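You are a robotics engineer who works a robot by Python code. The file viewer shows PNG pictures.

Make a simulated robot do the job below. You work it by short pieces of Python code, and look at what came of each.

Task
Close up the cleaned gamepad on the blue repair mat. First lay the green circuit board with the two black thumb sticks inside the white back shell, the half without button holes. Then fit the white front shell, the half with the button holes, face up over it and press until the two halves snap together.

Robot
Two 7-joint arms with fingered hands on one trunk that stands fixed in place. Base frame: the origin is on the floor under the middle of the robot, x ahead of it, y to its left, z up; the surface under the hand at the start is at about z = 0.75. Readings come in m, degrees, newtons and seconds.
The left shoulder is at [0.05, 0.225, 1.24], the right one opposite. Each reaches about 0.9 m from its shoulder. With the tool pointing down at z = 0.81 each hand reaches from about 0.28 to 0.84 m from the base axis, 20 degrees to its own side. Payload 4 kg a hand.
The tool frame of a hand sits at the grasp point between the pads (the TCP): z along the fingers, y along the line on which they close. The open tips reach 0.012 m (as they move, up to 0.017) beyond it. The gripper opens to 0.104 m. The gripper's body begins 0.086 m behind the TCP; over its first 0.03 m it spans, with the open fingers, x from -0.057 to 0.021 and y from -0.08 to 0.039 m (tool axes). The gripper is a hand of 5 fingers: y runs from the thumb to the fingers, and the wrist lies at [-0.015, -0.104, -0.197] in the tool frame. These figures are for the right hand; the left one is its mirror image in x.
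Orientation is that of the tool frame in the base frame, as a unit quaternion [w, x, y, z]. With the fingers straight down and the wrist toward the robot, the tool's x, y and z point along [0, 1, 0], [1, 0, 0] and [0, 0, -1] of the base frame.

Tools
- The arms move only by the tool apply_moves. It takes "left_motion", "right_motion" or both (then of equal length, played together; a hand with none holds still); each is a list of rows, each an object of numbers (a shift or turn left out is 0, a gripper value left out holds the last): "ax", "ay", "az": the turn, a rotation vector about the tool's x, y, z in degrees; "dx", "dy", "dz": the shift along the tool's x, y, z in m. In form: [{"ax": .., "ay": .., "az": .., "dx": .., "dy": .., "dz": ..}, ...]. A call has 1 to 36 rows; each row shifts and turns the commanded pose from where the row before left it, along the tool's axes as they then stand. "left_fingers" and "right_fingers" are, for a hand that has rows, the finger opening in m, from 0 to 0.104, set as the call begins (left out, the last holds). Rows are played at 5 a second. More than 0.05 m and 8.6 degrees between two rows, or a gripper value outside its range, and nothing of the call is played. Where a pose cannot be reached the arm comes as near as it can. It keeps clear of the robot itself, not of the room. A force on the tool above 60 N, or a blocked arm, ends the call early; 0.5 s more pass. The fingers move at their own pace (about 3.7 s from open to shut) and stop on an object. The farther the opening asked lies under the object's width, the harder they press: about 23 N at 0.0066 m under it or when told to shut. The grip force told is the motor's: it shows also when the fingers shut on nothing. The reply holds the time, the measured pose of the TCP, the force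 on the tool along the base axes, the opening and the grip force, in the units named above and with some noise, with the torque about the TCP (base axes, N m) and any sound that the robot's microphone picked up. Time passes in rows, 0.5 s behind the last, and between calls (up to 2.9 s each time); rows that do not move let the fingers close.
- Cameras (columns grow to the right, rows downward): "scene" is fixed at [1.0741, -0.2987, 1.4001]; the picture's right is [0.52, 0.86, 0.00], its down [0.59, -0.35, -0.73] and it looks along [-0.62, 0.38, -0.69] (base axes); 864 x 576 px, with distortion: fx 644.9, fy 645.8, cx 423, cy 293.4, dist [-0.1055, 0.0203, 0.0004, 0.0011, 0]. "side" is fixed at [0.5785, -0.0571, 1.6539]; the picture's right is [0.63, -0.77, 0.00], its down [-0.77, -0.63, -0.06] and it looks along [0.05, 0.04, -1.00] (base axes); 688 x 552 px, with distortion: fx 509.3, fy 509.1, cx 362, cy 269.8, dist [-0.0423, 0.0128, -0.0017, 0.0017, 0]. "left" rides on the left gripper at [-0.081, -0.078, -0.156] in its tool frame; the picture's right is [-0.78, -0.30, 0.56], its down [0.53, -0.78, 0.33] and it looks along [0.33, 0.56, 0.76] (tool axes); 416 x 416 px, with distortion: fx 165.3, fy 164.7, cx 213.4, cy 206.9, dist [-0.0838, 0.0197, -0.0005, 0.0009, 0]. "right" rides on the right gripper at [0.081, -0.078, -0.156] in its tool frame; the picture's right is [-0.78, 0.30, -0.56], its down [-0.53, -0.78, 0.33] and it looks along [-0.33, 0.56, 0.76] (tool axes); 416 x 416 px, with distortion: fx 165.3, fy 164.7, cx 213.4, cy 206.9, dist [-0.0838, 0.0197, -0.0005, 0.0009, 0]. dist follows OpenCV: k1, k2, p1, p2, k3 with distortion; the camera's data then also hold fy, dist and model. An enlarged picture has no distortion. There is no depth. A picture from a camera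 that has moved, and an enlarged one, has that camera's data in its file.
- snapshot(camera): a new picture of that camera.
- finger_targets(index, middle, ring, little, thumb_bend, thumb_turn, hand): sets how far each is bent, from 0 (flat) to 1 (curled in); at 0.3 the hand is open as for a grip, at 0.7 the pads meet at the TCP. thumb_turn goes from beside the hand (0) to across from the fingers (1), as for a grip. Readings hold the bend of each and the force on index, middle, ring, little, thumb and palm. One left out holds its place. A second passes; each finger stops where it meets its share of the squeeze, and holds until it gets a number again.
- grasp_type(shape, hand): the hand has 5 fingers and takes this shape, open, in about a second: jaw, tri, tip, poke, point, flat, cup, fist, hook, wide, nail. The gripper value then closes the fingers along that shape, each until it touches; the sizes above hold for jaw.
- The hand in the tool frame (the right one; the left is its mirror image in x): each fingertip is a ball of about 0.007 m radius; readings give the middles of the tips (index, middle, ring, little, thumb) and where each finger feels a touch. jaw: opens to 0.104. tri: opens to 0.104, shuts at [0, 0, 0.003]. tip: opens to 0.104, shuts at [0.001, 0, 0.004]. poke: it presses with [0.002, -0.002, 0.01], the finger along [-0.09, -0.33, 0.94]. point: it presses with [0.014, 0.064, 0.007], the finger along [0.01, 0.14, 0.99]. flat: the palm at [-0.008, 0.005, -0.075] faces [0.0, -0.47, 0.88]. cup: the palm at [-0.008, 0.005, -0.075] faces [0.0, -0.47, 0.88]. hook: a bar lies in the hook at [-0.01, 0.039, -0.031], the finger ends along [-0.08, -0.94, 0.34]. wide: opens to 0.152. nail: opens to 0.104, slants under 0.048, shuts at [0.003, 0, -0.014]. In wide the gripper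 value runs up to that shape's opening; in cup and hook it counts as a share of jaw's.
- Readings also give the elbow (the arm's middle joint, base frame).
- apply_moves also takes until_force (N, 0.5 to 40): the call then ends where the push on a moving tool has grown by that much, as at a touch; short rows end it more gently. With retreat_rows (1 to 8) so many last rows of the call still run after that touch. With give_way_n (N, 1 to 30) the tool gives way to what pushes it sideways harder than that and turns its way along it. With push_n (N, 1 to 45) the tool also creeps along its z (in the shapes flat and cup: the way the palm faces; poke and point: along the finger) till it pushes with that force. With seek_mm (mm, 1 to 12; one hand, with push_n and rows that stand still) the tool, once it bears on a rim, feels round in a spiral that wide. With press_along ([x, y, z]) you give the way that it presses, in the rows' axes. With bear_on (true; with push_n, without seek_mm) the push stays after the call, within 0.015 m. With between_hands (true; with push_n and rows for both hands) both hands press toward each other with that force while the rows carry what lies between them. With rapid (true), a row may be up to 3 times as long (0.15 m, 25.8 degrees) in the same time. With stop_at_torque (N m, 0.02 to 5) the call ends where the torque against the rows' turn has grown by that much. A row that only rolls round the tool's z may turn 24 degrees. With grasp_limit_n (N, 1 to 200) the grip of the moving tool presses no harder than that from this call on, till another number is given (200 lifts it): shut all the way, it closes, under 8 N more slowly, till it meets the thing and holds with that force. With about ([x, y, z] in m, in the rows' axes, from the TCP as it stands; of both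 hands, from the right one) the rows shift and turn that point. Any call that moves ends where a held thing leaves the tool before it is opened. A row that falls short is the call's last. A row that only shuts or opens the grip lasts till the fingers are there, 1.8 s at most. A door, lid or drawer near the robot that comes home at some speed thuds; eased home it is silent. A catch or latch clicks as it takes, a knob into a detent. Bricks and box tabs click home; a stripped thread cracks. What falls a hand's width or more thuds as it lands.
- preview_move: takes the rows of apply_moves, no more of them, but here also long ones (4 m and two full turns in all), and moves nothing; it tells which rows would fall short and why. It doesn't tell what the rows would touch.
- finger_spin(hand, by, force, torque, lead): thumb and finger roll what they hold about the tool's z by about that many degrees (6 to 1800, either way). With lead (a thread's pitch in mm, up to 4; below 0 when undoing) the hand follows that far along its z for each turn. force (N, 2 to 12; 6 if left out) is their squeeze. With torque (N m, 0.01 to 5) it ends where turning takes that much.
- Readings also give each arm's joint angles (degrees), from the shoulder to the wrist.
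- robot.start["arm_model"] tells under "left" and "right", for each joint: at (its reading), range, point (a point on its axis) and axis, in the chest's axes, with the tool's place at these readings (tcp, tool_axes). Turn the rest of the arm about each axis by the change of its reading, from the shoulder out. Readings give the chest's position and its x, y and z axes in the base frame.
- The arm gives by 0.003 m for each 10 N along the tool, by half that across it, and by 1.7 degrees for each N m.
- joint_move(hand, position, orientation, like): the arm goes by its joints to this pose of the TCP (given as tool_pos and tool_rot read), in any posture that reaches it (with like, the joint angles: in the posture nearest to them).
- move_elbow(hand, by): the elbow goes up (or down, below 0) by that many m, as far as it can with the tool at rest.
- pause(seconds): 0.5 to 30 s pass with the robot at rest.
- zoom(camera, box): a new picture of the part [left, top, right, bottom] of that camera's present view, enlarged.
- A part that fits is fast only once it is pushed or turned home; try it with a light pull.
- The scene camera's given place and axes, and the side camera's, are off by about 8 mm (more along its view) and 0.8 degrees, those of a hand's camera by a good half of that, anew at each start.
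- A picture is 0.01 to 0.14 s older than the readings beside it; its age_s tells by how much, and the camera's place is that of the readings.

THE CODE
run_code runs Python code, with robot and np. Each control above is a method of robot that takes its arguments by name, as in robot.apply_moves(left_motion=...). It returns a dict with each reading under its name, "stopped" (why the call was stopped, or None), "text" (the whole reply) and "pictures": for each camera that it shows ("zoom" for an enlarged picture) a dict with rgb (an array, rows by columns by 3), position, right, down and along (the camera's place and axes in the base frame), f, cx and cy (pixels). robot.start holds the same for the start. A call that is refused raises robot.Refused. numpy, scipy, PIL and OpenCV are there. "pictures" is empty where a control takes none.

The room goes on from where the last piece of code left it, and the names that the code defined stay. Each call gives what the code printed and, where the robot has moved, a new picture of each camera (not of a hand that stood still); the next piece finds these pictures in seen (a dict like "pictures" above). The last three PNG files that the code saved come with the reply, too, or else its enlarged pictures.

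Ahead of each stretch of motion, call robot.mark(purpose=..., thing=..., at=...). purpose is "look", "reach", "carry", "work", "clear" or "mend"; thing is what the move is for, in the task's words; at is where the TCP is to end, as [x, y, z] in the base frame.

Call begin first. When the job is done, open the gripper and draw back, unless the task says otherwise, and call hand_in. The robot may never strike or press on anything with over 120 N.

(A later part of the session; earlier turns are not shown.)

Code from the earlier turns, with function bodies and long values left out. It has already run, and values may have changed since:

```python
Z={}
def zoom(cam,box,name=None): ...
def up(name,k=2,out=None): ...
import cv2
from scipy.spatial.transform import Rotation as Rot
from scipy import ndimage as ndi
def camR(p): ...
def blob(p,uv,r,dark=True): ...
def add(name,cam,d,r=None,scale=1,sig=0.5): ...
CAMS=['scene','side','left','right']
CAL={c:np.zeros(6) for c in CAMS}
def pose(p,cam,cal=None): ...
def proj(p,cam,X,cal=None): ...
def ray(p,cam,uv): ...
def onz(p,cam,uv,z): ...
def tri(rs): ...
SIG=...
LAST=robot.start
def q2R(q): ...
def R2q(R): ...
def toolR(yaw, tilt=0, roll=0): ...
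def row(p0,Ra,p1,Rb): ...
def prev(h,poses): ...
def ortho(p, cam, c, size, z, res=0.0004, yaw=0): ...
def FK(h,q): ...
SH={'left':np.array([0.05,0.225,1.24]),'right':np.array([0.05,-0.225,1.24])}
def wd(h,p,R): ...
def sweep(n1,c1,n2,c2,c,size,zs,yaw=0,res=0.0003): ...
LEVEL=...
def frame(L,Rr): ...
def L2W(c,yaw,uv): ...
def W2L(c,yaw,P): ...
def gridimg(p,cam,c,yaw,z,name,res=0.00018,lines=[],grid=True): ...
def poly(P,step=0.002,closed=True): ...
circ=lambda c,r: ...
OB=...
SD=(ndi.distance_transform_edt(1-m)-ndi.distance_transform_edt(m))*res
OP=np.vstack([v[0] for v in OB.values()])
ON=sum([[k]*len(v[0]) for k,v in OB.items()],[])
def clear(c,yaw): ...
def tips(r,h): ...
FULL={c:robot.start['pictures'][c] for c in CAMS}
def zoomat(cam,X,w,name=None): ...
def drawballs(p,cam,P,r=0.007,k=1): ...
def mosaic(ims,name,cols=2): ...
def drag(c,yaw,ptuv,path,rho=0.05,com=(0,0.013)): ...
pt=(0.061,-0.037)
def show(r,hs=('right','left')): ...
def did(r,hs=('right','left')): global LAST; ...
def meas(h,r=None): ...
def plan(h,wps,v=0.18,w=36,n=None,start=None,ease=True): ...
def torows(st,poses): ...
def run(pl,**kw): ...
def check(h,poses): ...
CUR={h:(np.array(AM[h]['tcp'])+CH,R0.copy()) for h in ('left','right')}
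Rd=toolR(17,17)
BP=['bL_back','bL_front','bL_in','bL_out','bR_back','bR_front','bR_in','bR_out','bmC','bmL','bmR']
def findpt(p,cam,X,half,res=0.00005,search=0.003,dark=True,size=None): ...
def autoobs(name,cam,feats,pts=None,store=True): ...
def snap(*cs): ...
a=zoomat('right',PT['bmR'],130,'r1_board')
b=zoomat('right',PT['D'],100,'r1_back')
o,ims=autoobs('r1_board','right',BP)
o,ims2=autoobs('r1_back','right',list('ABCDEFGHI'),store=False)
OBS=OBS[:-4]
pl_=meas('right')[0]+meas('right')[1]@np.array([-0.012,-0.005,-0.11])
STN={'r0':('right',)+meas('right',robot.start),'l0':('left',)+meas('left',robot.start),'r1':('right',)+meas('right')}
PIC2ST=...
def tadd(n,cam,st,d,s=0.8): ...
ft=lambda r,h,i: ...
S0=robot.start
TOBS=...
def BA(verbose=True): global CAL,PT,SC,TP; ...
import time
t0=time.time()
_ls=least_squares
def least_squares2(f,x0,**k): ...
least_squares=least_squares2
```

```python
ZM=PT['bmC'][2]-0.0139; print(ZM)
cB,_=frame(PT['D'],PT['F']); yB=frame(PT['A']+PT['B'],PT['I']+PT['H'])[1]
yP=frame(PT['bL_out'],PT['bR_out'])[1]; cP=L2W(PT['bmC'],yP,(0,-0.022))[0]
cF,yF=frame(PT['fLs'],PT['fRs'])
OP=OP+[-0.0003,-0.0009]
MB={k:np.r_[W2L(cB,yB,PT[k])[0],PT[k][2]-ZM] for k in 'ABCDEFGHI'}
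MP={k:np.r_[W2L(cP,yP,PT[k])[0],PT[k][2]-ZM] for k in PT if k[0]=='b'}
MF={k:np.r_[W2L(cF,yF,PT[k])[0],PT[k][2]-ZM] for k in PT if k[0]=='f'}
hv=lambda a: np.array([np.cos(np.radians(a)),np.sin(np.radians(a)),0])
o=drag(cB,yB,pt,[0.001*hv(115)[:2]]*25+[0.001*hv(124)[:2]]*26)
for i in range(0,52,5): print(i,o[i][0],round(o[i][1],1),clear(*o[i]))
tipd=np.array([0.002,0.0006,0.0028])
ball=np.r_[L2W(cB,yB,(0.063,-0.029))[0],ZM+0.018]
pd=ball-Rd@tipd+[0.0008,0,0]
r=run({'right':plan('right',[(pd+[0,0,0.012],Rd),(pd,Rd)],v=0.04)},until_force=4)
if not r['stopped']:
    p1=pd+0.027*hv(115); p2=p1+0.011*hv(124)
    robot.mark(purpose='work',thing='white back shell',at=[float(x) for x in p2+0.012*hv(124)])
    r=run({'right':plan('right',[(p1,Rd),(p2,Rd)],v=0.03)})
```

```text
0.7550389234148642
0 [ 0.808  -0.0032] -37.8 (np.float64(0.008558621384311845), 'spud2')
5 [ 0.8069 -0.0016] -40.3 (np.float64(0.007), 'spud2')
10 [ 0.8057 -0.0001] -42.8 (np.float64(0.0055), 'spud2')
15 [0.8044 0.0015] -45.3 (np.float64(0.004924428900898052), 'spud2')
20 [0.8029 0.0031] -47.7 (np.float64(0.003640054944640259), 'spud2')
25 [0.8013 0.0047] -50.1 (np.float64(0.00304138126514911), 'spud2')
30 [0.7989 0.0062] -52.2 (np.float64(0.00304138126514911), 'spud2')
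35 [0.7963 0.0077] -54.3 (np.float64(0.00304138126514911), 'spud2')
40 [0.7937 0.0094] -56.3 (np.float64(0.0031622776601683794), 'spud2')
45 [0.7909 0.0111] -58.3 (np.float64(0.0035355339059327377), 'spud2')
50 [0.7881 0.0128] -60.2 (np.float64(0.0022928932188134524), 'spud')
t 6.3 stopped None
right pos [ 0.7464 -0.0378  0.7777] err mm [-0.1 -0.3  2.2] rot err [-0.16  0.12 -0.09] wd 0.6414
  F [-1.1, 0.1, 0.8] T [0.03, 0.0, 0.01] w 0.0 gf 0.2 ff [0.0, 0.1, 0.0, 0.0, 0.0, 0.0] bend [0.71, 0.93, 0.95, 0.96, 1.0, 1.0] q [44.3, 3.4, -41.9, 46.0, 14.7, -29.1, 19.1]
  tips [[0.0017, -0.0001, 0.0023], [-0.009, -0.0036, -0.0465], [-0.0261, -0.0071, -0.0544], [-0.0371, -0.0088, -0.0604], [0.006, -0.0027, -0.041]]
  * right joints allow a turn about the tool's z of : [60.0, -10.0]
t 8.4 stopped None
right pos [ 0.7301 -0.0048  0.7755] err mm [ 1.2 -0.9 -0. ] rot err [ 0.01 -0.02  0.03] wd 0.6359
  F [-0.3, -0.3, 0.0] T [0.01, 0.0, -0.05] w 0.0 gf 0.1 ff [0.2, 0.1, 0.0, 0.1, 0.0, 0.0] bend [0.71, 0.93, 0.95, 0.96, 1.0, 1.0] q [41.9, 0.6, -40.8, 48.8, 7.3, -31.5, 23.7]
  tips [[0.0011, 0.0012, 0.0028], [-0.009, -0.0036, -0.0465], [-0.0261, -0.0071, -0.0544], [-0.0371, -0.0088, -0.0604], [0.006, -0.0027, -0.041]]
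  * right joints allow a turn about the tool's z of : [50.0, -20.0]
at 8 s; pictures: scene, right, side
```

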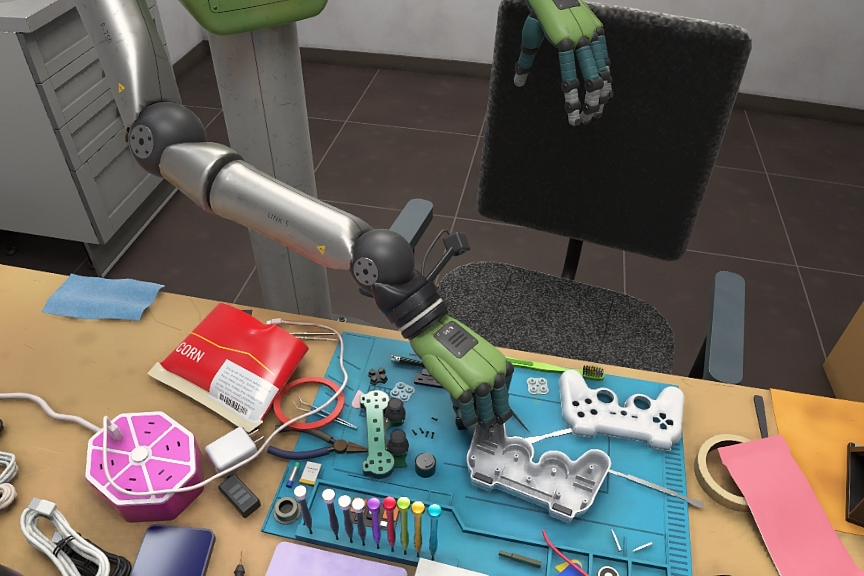

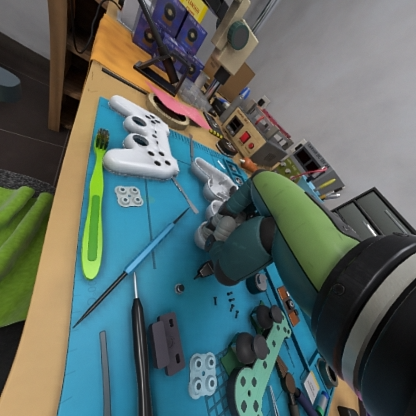

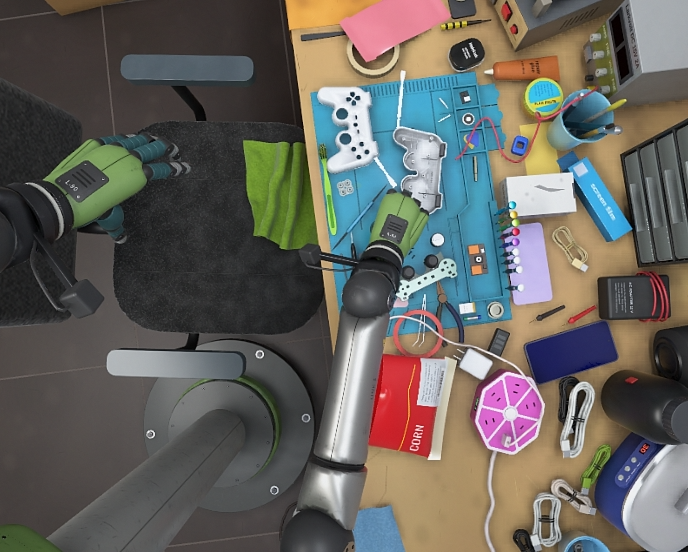

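```python
def bodyR(yaw): return Rot.from_euler('z',yaw-90,degrees=True).as_matrix()   # columns: right(u), forward(v), up
def place(M,t,R): return {k:t+R@v for k,v in M.items()}
def fitpose(M,obs,t,R,planar=False):
    def mk(x):
        if planar: return t+[x[0],x[1],0],Rot.from_rotvec([0,0,x[2]]).as_matrix()@R
        return t+x[:3],Rot.from_rotvec(x[3:]).as_matrix()@R
    def res(x):
        t1,R1=mk(x); return np.concatenate([proj(Z[n],c,t1+R1@M[f])[0]-uv for n,c,f,uv in obs])
    s=_ls(res,np.zeros(3 if planar else 6),x_scale=0.001); s=_ls(res,s.x,x_scale=0.001,loss='soft_l1')
    t1,R1=mk(s.x); e=Rot.from_matrix(R1).as_euler('ZXY',degrees=True)
    print('fit n',len(obs),'rms',np.sqrt((s.fun**2).mean()).round(2),'t',t1,'yaw %.2f pitch(front up) %.2f roll(right down) %.2f'%((e[0]+270)%360-180,e[1],e[2]))
    return t1,R1
def yawof(R): return np.degrees(np.arctan2(R[1,1],R[0,1]))
def coarse(refn,refcam,t0,R0_,n,cam,t1,R1,z,rng=6,size=(0.13,0.07),off=(0,0.02)):
    a=ortho(Z[refn],refcam,L2W(t0,yawof(R0_),off)[0],size,t0[2]+z,0.0003,yawof(R0_))[0].mean(2).astype(np.float32); a-=ndi.gaussian_filter(a,5); best=None
    for dy in np.arange(-rng,rng+.1,0.5):
        y=yawof(R1)+dy; b=ortho(Z[n],cam,L2W(t1,y,off)[0],(size[0]+0.03,size[1]+0.03),t1[2]+z,0.0003,y)[0].mean(2).astype(np.float32); b-=ndi.gaussian_filter(b,5)
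        m=cv2.matchTemplate(b,a,cv2.TM_CCOEFF_NORMED); _,v,_,l=cv2.minMaxLoc(m)
        if not best or v>best[0]: best=(v,np.r_[L2W(t1,y,((l[0]-50)*0.0003,(50-l[1])*0.0003))[0],t1[2]],bodyR(y))
    print('coarse',round(best[0],2)); return best[1:]
def track(M,feats,pics,t,R,planar=False,it=2):
    for _ in range(it):
        obs=[]
        for n,c in pics:
            P=place(M,t,R)
            for f in feats:
                b=f[0]=='b'
                uv,_=findpt(Z[n],c,P[f],0.008 if b else 0.005,0.0001 if b else 0.0000625,search=0.003 if b else 0.002,size=0.0055 if b else 0.0022)
                if uv is not None: obs.append((n,c,f,uv))
        print({n:[o[2] for o in obs if o[0]==n] for n,_ in pics}) if _ is not None and it==1 else None
        t,R=fitpose(M,obs,t,R,planar)
    print({n:[o[2] for o in obs if o[0]==n] for n,_ in pics})
    return t,R
tB0,RB0=np.r_[cB,ZM],bodyR(yB)
g=np.r_[o[35][0],ZM]
zoomat('scene',g+[0.01,-0.01,0.012],170,'sc2'); zoomat('side',g+[0.01,-0.01,0.012],130,'si2')
tB,RB=coarse('scene_back','scene',tB0,RB0,'sc2','scene',g,bodyR(o[35][1]),0.021)
tB,RB=track(MB,list('ABCDEFGH'),[('sc2','scene'),('si2','side')],tB,RB)
print(clear(tB,yawof(RB)), 'ball in shell',W2L(tB,yawof(RB),tips(LAST,'right')[0]))
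for hd in (115,120,125,130):
    o2=drag(tB[:2],yawof(RB),pt,[0.001*hv(hd)[:2]]*20)
    print(hd,[(i,o2[i][0].round(4).tolist(),round(o2[i][1],1),round(clear(*o2[i])[0],4),clear(*o2[i])[1]) for i in (10,14,18)])
mosaic([Z['sc2']['rgb'],Z['si2']['rgb']],'m.png')
```

```text
coarse 0.51
fit n 15 rms 0.08 t [0.7999 0.0109 0.755 ] yaw -55.65 pitch(front up) -0.10 roll(right down) 0.04
fit n 15 rms 0.08 t [0.7999 0.0109 0.755 ] yaw -55.65 pitch(front up) -0.11 roll(right down) 0.03
{'sc2': ['A', 'B', 'C', 'D', 'E', 'F', 'G', 'H'], 'si2': ['A', 'B', 'C', 'D', 'E', 'F', 'G']}
(np.float64(-0.0018027756377319946), 'spud2') ball in shell [[ 0.0643 -0.0269]]
115 [(10, [0.7958, 0.0145], np.float64(-60.0), np.float64(-0.0022), 'spud2'), (14, [0.794, 0.016], np.float64(-61.7), np.float64(-0.0022), 'spud2'), (18, [0.7922, 0.0176], np.float64(-63.4), np.float64(-0.004), 'spud')]
120 [(10, [0.795, 0.0144], np.float64(-59.8), np.float64(-0.0018), 'spud2'), (14, [0.7929, 0.0159], np.float64(-61.4), np.float64(-0.0021), 'spud2'), (18, [0.7908, 0.0174], np.float64(-62.9), np.float64(-0.0037), 'spud')]
125 [(10, [0.7943, 0.0143], np.float64(-59.5), np.float64(-0.0011), 'spud2'), (14, [0.7919, 0.0157], np.float64(-61.0), np.float64(-0.0011), 'spud'), (18, [0.7896, 0.0172], np.float64(-62.4), np.float64(-0.0031), 'spud')]
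130 [(10, [0.7936, 0.0141], np.float64(-59.2), np.float64(-0.001), 'spud2'), (14, [0.791, 0.0155], np.float64(-60.6), np.float64(-0.0008), 'spud'), (18, [0.7883, 0.0169], np.float64(-61.9), np.float64(-0.0027), 'spud')]
at 8 s; pictures: m.png
```

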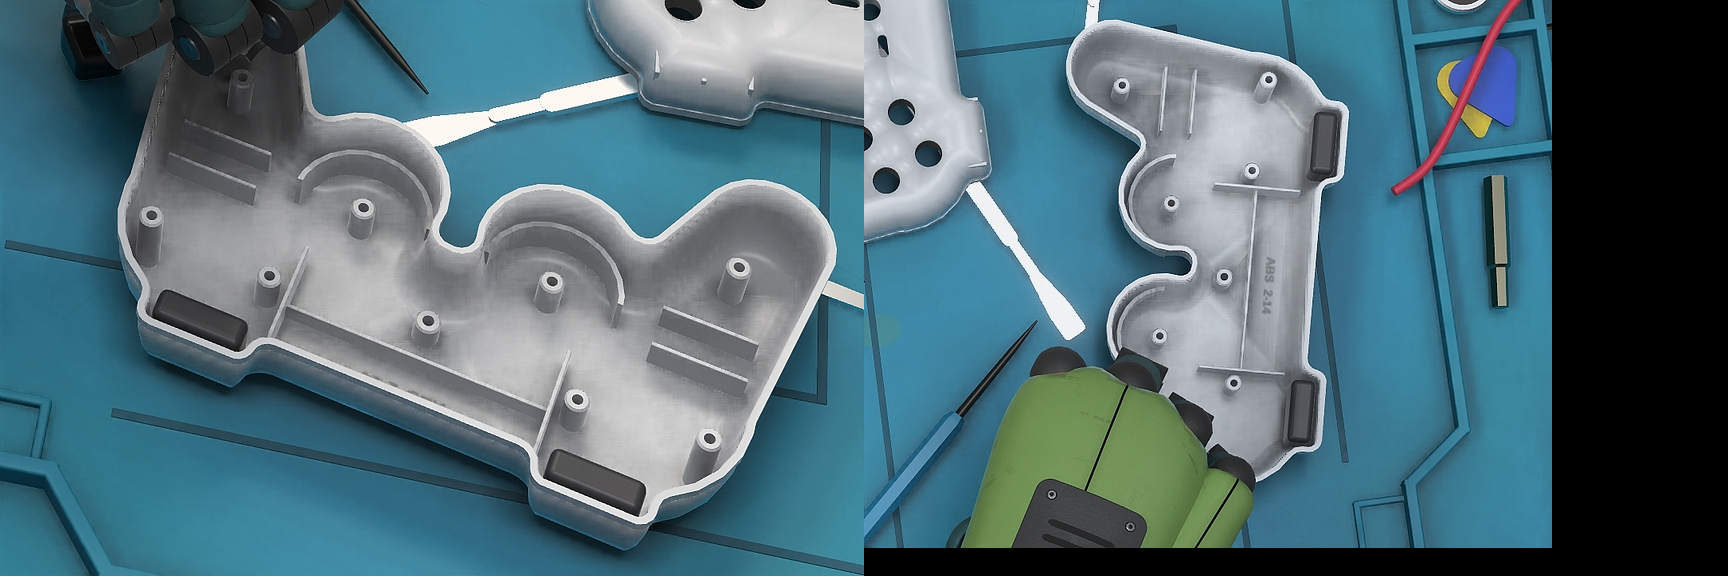

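```python
def clears(c,yaw):
    uv=np.clip(np.round(W2L(c,yaw,OP)/0.0005+400).astype(int),0,799); s=SD[uv[:,1],uv[:,0]]; N_=np.array(ON)
    return {k:round(float(s[N_==k].min())*1e3,1) for k in OB if s[N_==k].min()<0.012}
for hd in (130,135,140,145,150,160):
    o2=drag(tB[:2],yawof(RB),(0.064,-0.033),[0.001*hv(hd)[:2]]*22,rho=0.055)
    for i in (12,16,20):
        c,y=o2[i]; print(hd,i,c,round(y,1),clears(c,y),'T',np.linalg.norm(L2W(c,y,(0.037,-0.02))[0]-SH['left'][:2]).round(3))
```

```text
130 12 [0.7927 0.0148] -59.9 {'spud': -2.7, 'pick': 11.8, 'conn': 8.1, 'spud2': -0.5} T 0.732
130 16 [0.7902 0.0161] -61.3 {'spud': -4.9, 'pick': 8.1, 'conn': 8.0, 'spud2': -0.5} T 0.729
130 20 [0.7876 0.0175] -62.6 {'spud': -6.1, 'pick': 5.1, 'conn': 6.5, 'spud2': 1.0} T 0.726
135 12 [0.7919 0.0145] -59.6 {'spud': -2.5, 'conn': 7.6, 'spud2': 0.5} T 0.731
135 16 [0.7891 0.0158] -60.8 {'spud': -4.0, 'pick': 9.2, 'conn': 6.5, 'spud2': 1.4} T 0.728
135 20 [0.7863 0.0171] -62.0 {'spud': -5.3, 'pick': 6.0, 'conn': 5.5, 'spud2': 2.1} T 0.725
140 12 [0.7911 0.0142] -59.2 {'spud': -2.1, 'conn': 6.6, 'spud2': 1.5} T 0.731
140 16 [0.7881 0.0154] -60.3 {'spud': -3.5, 'pick': 9.8, 'conn': 5.4, 'spud2': 2.1} T 0.727
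140 20 [0.7851 0.0166] -61.4 {'spud': -4.5, 'pick': 7.2, 'conn': 4.0, 'spud2': 3.4} T 0.724
145 12 [0.7905 0.0139] -58.8 {'spud': -1.8, 'conn': 6.0, 'spud2': 1.6} T 0.73
145 16 [0.7873 0.0149] -59.8 {'spud': -2.9, 'pick': 11.0, 'conn': 4.3, 'spud2': 3.4} T 0.727
145 20 [0.784 0.016] -60.7 {'spud': -3.9, 'pick': 8.5, 'conn': 2.9, 'spud2': 5.0} T 0.723
150 12 [0.7899 0.0135] -58.3 {'spud': -1.1, 'conn': 5.0, 'spud2': 2.5} T 0.73
150 16 [0.7865 0.0145] -59.2 {'spud': -2.5, 'conn': 3.0, 'spud2': 4.0} T 0.726
150 20 [0.7831 0.0154] -60.0 {'spud': -2.7, 'pick': 10.1, 'conn': 1.8, 'spud2': 6.0} T 0.722
160 12 [0.7889 0.0128] -57.4 {'spud': 0.5, 'conn': 4.0, 'spud2': 3.6} T 0.729
160 16 [0.7852 0.0134] -58.0 {'spud': -0.7, 'conn': 1.5, 'spud2': 6.5} T 0.726
160 20 [0.7815 0.0141] -58.5 {'spud': -0.7, 'conn': -1.0, 'spud2': 9.0} T 0.722
at 8 s; pictures: none, as the robot has not moved
```

```python
p3=CUR['right'][0]+0.015*hv(150)
robot.mark(purpose='work',thing='white back shell',at=[float(x) for x in p3])
r=run({'right':plan('right',[(p3,Rd)],v=0.025)})
p4=p3-0.002*hv(140)+[0,0,0.006]; p5=p3+[-0.005,-0.012,0.06]
robot.mark(purpose='clear',thing='white back shell',at=[float(x) for x in p5])
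r=run({'right':plan('right',[(p4,Rd),(p4+[0,0,0.018],Rd),(p5,toolR(12,15))],v=0.08)})
tP0,RP0=np.r_[cP,ZM],bodyR(yP)
Rg=toolR(-39,11)
stick=tP0+RP0@np.array([0.0225,0,0.027])
pg=stick-Rg@np.array([0,0.005,0.006]); print(stick,pg)
robot.mark(purpose='reach',thing='green circuit board',at=[float(x) for x in pg])
did(robot.grasp_type(shape='tri',hand='right'),('right',))
pl=plan('right',[(pg+[0,0.004,0.045],Rg),(pg+[0,0,0.028],Rg)]); check('right',pl)
```

```text
t 9.8 stopped None
right pos [0.7157 0.0035 0.7764] err mm [-0.2 -0.1  0.9] rot err [ 0.01 -0.02  0.03] wd 0.6256
  F [0.7, -0.2, 0.1] T [-0.03, 0.01, 0.02] w 0.0 gf 0.1 ff [0.1, 0.0, 0.0, 0.1, 0.0, 0.1] bend [0.71, 0.93, 0.95, 0.96, 1.0, 1.0] q [39.9, 1.6, -42.1, 53.4, 5.1, -33.9, 26.8]
  tips [[0.0011, 0.0012, 0.0028], [-0.009, -0.0036, -0.0465], [-0.0261, -0.0071, -0.0544], [-0.0371, -0.0088, -0.0604], [0.006, -0.0027, -0.041]]
  * right joints allow a turn about the tool's z of : [40.0, -20.0]
t 11.4 stopped None
right pos [ 0.7114 -0.009   0.8359] err mm [ 0.5 -0.6  0.4] rot err [ 0.2  -0.02  0.15] wd 0.5939
  F [0.0, -0.2, 0.6] T [-0.01, 0.0, -0.04] w 0.0 gf 0.1 ff [0.0, 0.0, 0.0, 0.0, 0.1, 0.1] bend [0.71, 0.93, 0.95, 0.96, 1.0, 1.0] q [39.9, 3.2, -39.4, 65.5, 3.5, -48.5, 29.4]
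  tips [[0.0011, 0.0012, 0.0028], [-0.009, -0.0036, -0.0465], [-0.0261, -0.0071, -0.0544], [-0.0371, -0.0088, -0.0604], [0.006, -0.0027, -0.041]]
  * right joints allow a turn about the tool's z of : [50.0, -80.0]
[ 0.6612 -0.0931  0.782 ] [ 0.6565 -0.0893  0.787 ]
t 12.3 stopped None
right pos [ 0.7113 -0.0089  0.836 ] err mm [ 0.4 -0.5  0.5] rot err [ 0.22 -0.18  0.14] wd 0.5936
  F [0.5, 0.2, 0.3] T [-0.03, 0.0, -0.01] w 0.0941 gf 0.0 ff [0.1, 0.0, 0.1, 0.0, 0.0, 0.0] bend [0.32, 0.35, 0.95, 0.96, 0.35, 0.98] q [39.9, 3.3, -39.4, 65.5, 3.5, -48.5, 29.4]
  tips [[0.0083, 0.0552, 0.0035], [-0.0094, 0.0522, 0.0046], [-0.0261, -0.0071, -0.0544], [-0.0367, -0.008, -0.0614], [0.001, -0.056, 0.002]]
10 rows, max wd 0.5909 every row is in reach
right fingertips at the last pose, as now bent (base frame): [[0.704, -0.118, 0.822], [0.692, -0.13, 0.82], [0.627, -0.098, 0.868], [0.618, -0.106, 0.873], [0.613, -0.054, 0.802]]
at 12 s; pictures: scene, right, side
```

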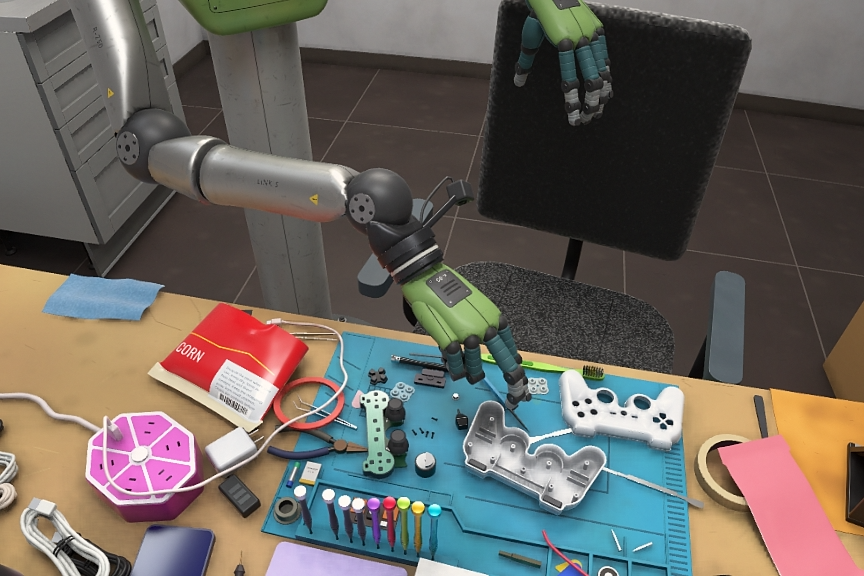

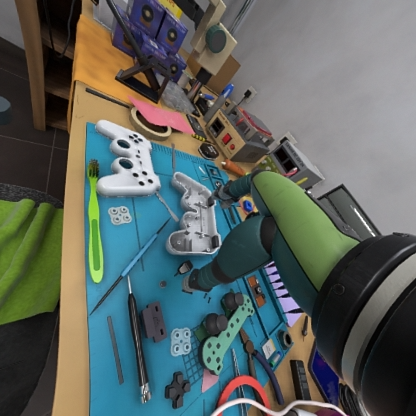

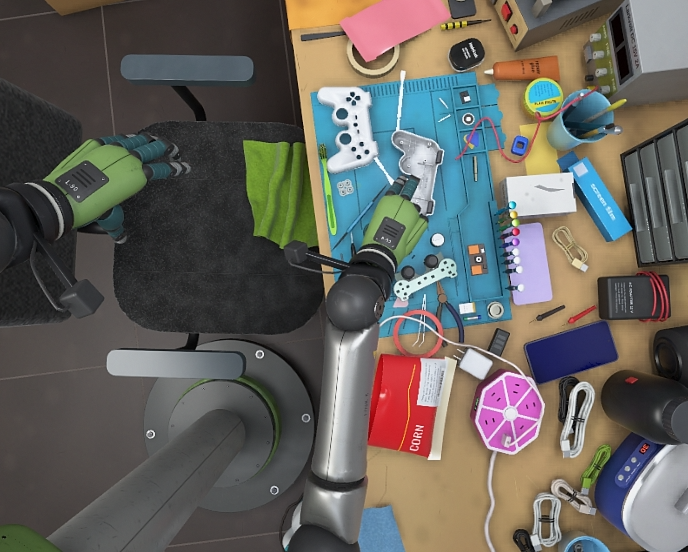

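```python
r=run({'right':pl},right_fingers=0.032)
```

```text
t 16.6 stopped None
right pos [ 0.6562 -0.0892  0.8153] err mm [-0.3  0.1  0.3] rot err [ 0.13 -0.15  0.09] wd 0.5876
  F [0.3, 0.2, 0.9] T [-0.01, -0.02, -0.02] w 0.0327 gf 0.1 ff [0.0, 0.0, 0.0, 0.1, 0.0, 0.0] bend [0.58, 0.58, 0.95, 0.96, 0.57, 1.0] q [37.1, 0.0, -41.9, 67.6, -22.9, -84.8, 76.9]
  tips [[0.0077, 0.0233, 0.0035], [-0.0086, 0.023, 0.0039], [-0.0261, -0.0071, -0.0544], [-0.0361, -0.0072, -0.0628], [-0.0005, -0.0242, 0.0037]]
  * right joints allow a turn about the tool's z of : [50.0, -160.0]
at 17 s; pictures: scene, right, side
```

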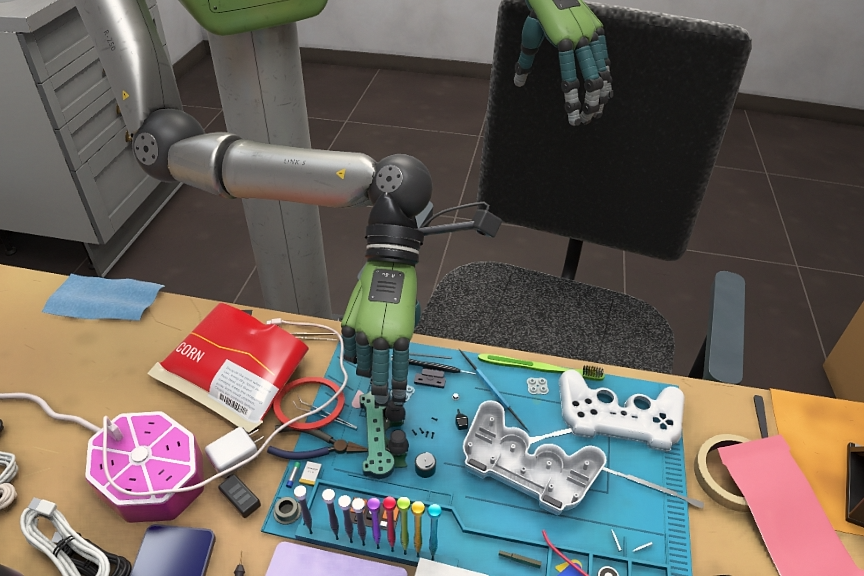

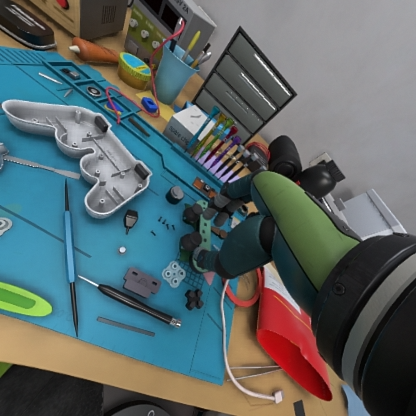

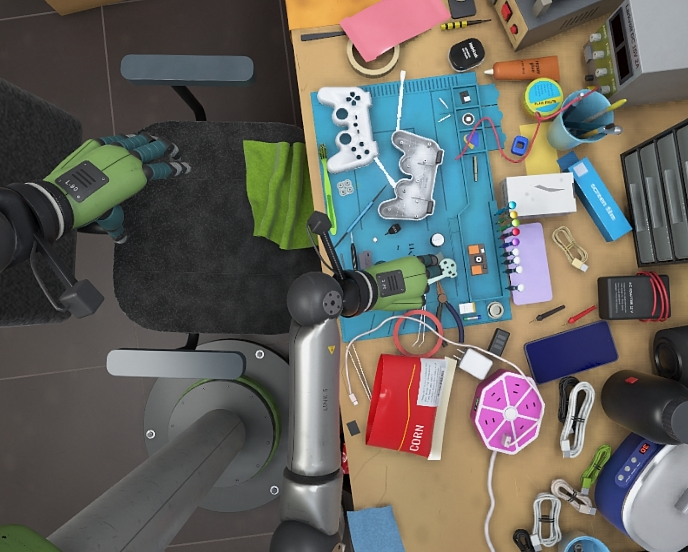

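```python
def snap(*cs):
    global LAST
    for c in cs or ('left','right'):
        r=robot.snapshot(camera=c); FULL[c]=r['pictures'][c]
    if 'right_tool_pos' in r: LAST=r
    return r
r=snap(); print(r.keys())
g=np.array([0.7873,0.0143,ZM])
zoomat('scene',g+[0.005,-0.005,0.012],170,'sc3'); zoomat('side',g+[0.005,-0.005,0.012],130,'si3'); zoomat('left',g+[0.005,-0.005,0.012],70,'l3'); zoomat('right',g+[0.005,-0.005,0.012],130,'r3')
tB,RB=coarse('scene_back','scene',tB0,RB0,'sc3','scene',g,bodyR(-59),0.021)
tB,RB=track(MB,list('ABCDEFGHI'),[('sc3','scene'),('si3','side')],tB,RB)
print(clears(tB,yawof(RB)))
autoobs('r3','right',list('ABCDEFGHI'),place(MB,tB,RB),store=False)
T=tips(LAST,'right')[[0,1,4]]
zoomat('right',PT['bmC'],130,'r3_board'); autoobs('r3_board','right',BP,store=False)
mosaic([drawballs(zoomat('scene',stick+[0,0,0.02],144,'sc3h'),'scene',T),drawballs(Z['r3_board'],'right',T,k=2),Z['si3']['rgb'],drawballs(zoomat('left',stick+[0,0,0.02],70,'l3h'),'left',T,k=2)],'m.png')
```

```text
dict_keys(['stopped', 'text', 'taken', 'pictures'])
coarse 0.54
fit n 18 rms 0.1 t [0.7886 0.0136 0.755 ] yaw -60.99 pitch(front up) -0.09 roll(right down) 0.02
fit n 17 rms 0.1 t [0.7886 0.0136 0.755 ] yaw -60.99 pitch(front up) -0.09 roll(right down) 0.02
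{'sc3': ['A', 'B', 'C', 'D', 'F', 'G', 'H', 'I'], 'si3': ['A', 'B', 'C', 'D', 'E', 'F', 'G', 'H', 'I']}
{'spud': -2.1, 'pick': 11.2, 'conn': 4.6, 'spud2': 3.2}
r3 {'A': [-1.4, -5.0], 'B': [-1.3, -4.4], 'C': [-1.4, -4.4], 'D': [-1.6, -4.8], 'E': [-1.6, -4.6], 'F': [-1.9, -4.8], 'G': [-1.8, -4.4], 'H': [-1.9, -4.4], 'I': [-2.3, -5.2]}
r3_board {'bL_out': [-1.5, -3.7], 'bmC': [-1.8, -4.0], 'bmL': [-1.8, -3.9], 'bmR': [-2.0, -4.1]}
at 17 s; pictures: m.png
```

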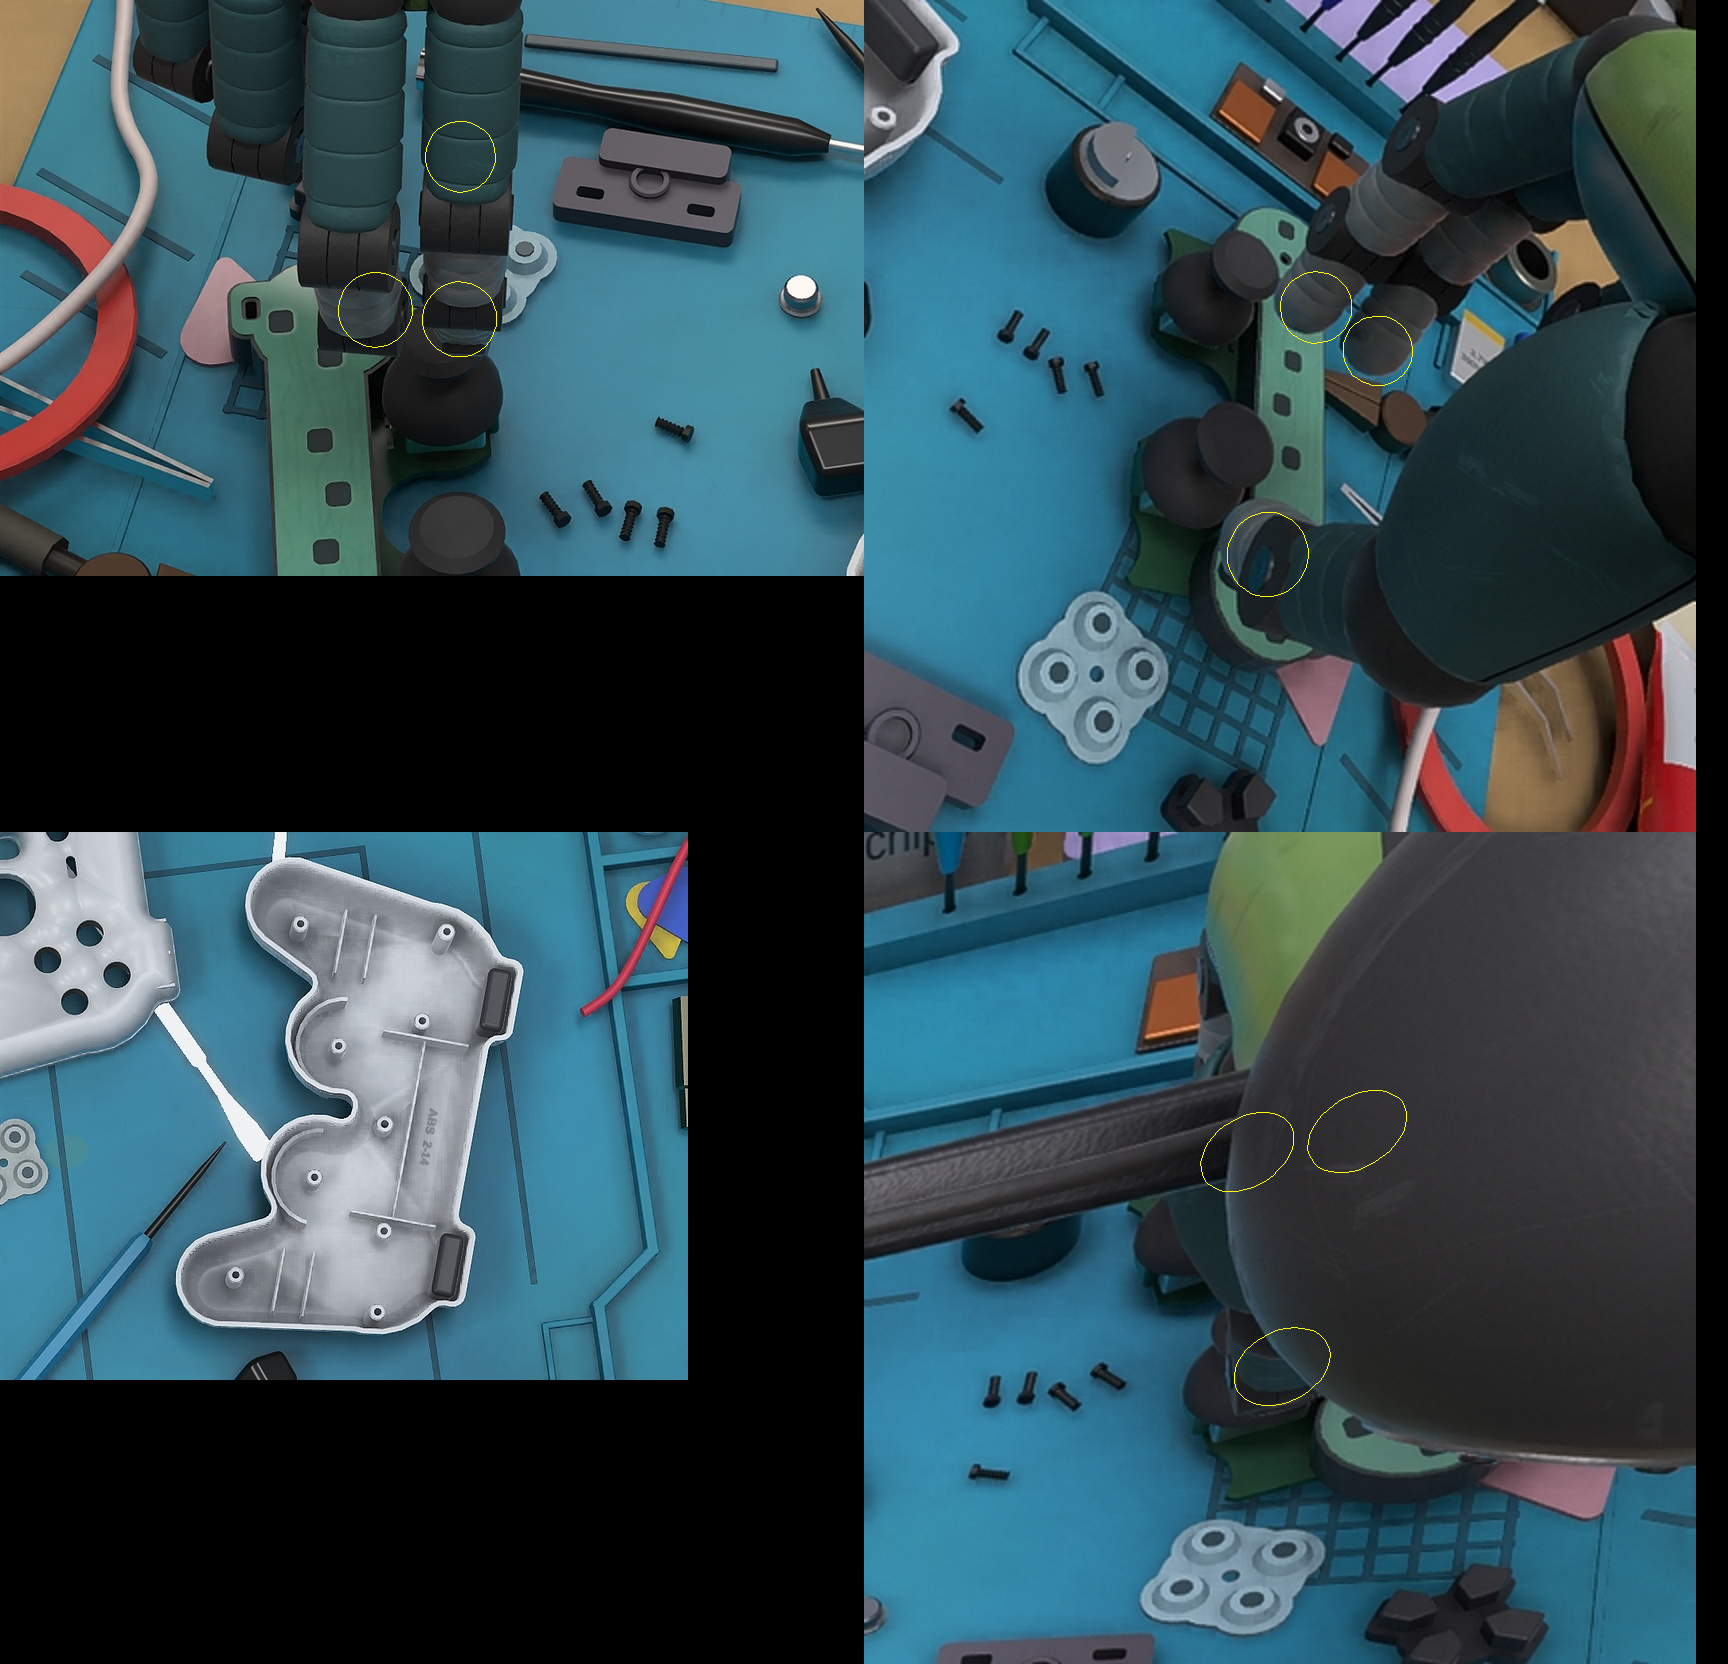

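```python
P2={k+'2':v for k,v in place(MB,tB,RB).items()}
for n,c in (('sc3','scene'),('si3','side'),('r3','right')): autoobs(n,c,list(P2),P2)
autoobs('r3_board','right',['bL_out','bmC','bmL','bmR'])
LEVEL+=[['A2','I2','A'],['B2','H2','B'],['C2','D2','F2','G2','C']]
STN['r3']=('right',)+meas('right'); PIC2ST.update(r3='r3',r3_board='r3')
def plate(st,cams=('scene','side')):
    h,p,R=STN[st]; ims=[]
    W={f:p+R@(v*([-1,1,1] if h=='left' else 1)) for f,v in TP.items()}
    for cam in cams:
        n=cam+'_pl_'+st; q=zoomat(cam,np.mean(list(W.values()),0),144 if cam=='scene' else 115,n)
        g=q['rgb'].astype(np.float32).mean(2); sc=q['f']/np.linalg.norm(W['p1']-q['position'])*0.001
        ring=ndi.gaussian_filter(g,1.0*sc)-ndi.gaussian_filter(g,0.35*sc)+0.7*(ndi.gaussian_filter(g,1.0*sc)-ndi.gaussian_filter(g,2*sc))
        U=np.array([proj(q,cam,W[f])[0] for f in W]); best=None
        for dx in range(-14,15):
            for dy in range(-14,15):
                s=ndi.map_coordinates(ring,[U[:,1]+dy,U[:,0]+dx],order=1).sum()
                if best is None or s>best[0]: best=(s,dx,dy)
        im=q['rgb'].copy()
        for f,u in zip(W,U+best[1:]):
            d=np.mgrid[-2:2.01:.2,-2:2.01:.2].reshape(2,-1); v=ndi.map_coordinates(ring,[u[1]+d[1],u[0]+d[0]],order=3); i=v.argmax()
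            if v[i]>4 and np.abs(d[:,i]).max()<1.9:
                TOBS.append((n,cam,st,f,u+d[:,i],0.8)); cv2.circle(im,tuple(np.round(u+d[:,i]).astype(int).tolist()),12,(255,0,0))
        print(cam,best); ims.append(im)
    return ims
mosaic(plate('r3'),'m.png')
import inspect
STSIG=[0.0006]*3+[0.004]*3
def BA(verbose=True):
    global CAL,PT,TP,SC
    fs=sorted({o[2] for o in OBS}); fs=[f for f in fs if len({o[0] for o in OBS if o[2]==f})>=2]
    X0=np.array([tri([ray(Z[o[0]],o[1],o[3]) for o in OBS if o[2]==f]) for f in fs])
    groups={}
    for o in OBS:
        if o[2] in fs: groups.setdefault((o[0],o[1]),[]).append((fs.index(o[2]),o[3],o[4]))
    G={k:(np.array([a[0] for a in v]),np.array([a[1] for a in v]),np.array([a[2] for a in v])) for k,v in groups.items()}
    LV=[[fs.index(f) for f in g] for g in LEVEL]; sts=list(STN); tf=['p1','p2','p3','p4']; ns=6*len(sts)
    def unpack(x): return {c:x[6*i:6*i+6] for i,c in enumerate(CAMS)},dict(zip(sts,x[24:24+ns].reshape(-1,6))),dict(zip(tf,x[24+ns:36+ns].reshape(-1,3))),x[36+ns:].reshape(-1,3)
    def res(x,show=False):
        cal,sc,tp,X=unpack(x)
        Rs={s:Rot.from_rotvec(sc[s][3:]).as_matrix() for s in sts}
        def pr(n,c,X):
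            if n in PIC2ST:
                s=PIC2ST[n]; X=(X-STN[s][1]-sc[s][:3])@Rs[s]+STN[s][1]
            return proj(Z[n],c,X,cal)
        r=[cal[c]/SIG[c] for c in CAMS]+[sc[s]/STSIG for s in sts]
        for (n,c),(idx,uv,s) in G.items():
            e=pr(n,c,X[idx])-uv
            if show: print(n,np.sqrt((e**2).mean()).round(2),end='; ')
            r.append((e/s[:,None]).ravel())
        for n,c,s,f,uv,sg in TOBS:
            h,p,R=STN[s]; Y=tp[f]*([-1,1,1] if h=='left' else 1) if isinstance(f,str) else f
            e=pr(n,c,(p+sc[s][:3]+Rs[s]@R@Y)[None])[0]-uv
            if show and np.abs(e).max()>1: print(n,f,e.round(1),end='; ')
            r.append(e/sg)
        for g in LV: r.append((X[g,2]-X[g,2].mean())/0.00005)
        return np.concatenate(r)
    x0=np.concatenate([CAL[c] for c in CAMS]+[np.zeros(ns)]+[TP[f] for f in tf]+[X0.ravel()])
    s=least_squares(res,x0,x_scale=0.001,loss='soft_l1',f_scale=2,max_nfev=25)
    res(s.x,verbose); CAL,SC,TP,X=unpack(s.x); PT=dict(zip(fs,X))
    cov=np.linalg.inv(s.jac.T@s.jac); print('\nsd pt0',np.sqrt(np.diag(cov))[36+ns:39+ns])
    for c in CAMS: print(c,CAL[c][:3],np.degrees(CAL[c][3:]))
    for k in sts: print(k,SC[k][:3]*1e3,np.degrees(SC[k][3:]))
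BA()
for k in 'D2 F2 bmC bRs fRs fX fB1'.split(): print(k,PT[k])
```

```text
sc3 {'A2': [0.1, 0.0], 'B2': [0.0, -0.1], 'C2': [-0.1, 0.0], 'D2': [-0.1, 0.0], 'F2': [-0.1, 0.0], 'G2': [-0.2, 0.0], 'H2': [-0.2, -0.1], 'I2': [-0.1, 0.1]}
si3 {'A2': [-0.1, -0.1], 'B2': [0.1, 0.1], 'C2': [-0.1, 0.0], 'D2': [-0.1, -0.1], 'E2': [-0.1, -0.0], 'F2': [-0.1, -0.1], 'G2': [0.0, -0.1], 'H2': [0.1, -0.2], 'I2': [-0.1, -0.3]}
r3 {'A2': [-1.4, -5.0], 'B2': [-1.3, -4.4], 'C2': [-1.4, -4.4], 'D2': [-1.6, -4.8], 'E2': [-1.6, -4.6], 'F2': [-1.9, -4.8], 'G2': [-1.8, -4.4], 'H2': [-1.9, -4.4], 'I2': [-2.3, -5.2]}
r3_board {'bL_out': [-1.5, -3.7], 'bmC': [-1.8, -4.0], 'bmL': [-1.8, -3.9], 'bmR': [-2.0, -4.1]}
scene (np.float32(63.83403), 4, 5)
side (np.float32(80.836624), -3, -2)
side_back 0.18; scene_back 0.06; right_back 0.33; left_back 0.1; side_board 0.16; scene_board 0.14; right_board 0.31; left_board 0.22; side_front 0.32; scene_front 0.34; left_front2 0.31; r1_board 0.15; r1_f 0.32; r1_back 0.21; sc3 0.14; si3 0.11; r3 0.29; r3_board 0.56; si1_hand p1 [-1.7 -0.2]; si1_hand p2 [-1.1  0.3]; si1_hand p3 [-1.8  0. ]; si1_hand p4 [-1.2 -0.2]; si0_right p2 [ 0.5 -1.1]; sc0_right [0.0068 0.0582 0.0027] [ 3.9 -7.1]; sc0_right [-0.0109  0.0588  0.0037] [ 3.3 -4.5]; sc0_left [-0.006  0.058  0.003] [0.7 1.5]; sc0_left [ 0.0003 -0.0591  0.0023] [1.6 0.2]; l1_hand [ 0.0017 -0.0001  0.0023] [2.5 3.2]; 
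sd pt0 [0.0008 0.0006 0.0012]
scene [-0.0033  0.0019 -0.0018] [ 0.126  -0.1988 -0.6266]
side [-0.0086 -0.0031  0.007 ] [-0.6761  0.6969 -0.2474]
left [ 0.0007 -0.0003  0.0006] [-0.2616  0.2046 -0.128 ]
right [0.0046 0.0012 0.0024] [-0.418   0.1605 -0.2013]
r0 [ 0.0948  0.5142 -0.0481] [-0.1597 -0.1354 -0.0185]
l0 [-0.2704  0.1188  0.1762] [-0.1395  0.0837  0.0713]
r1 [ 0.6038 -0.1779  0.4244] [ 0.0205  0.3299 -0.1409]
r3 [-0.3597 -0.5035 -0.5239] [0.0143 0.1608 0.0102]
D2 [0.8091 0.0236 0.7669]
F2 [0.7698 0.0018 0.7669]
bmC [ 0.6735 -0.123   0.7705]
bRs [ 0.6623 -0.0935  0.7878]
fRs [0.7734 0.1386 0.7725]
fX [0.8372 0.174  0.7721]
fB1 [0.784  0.1104 0.7734]
at 17 s; pictures: m.png
```

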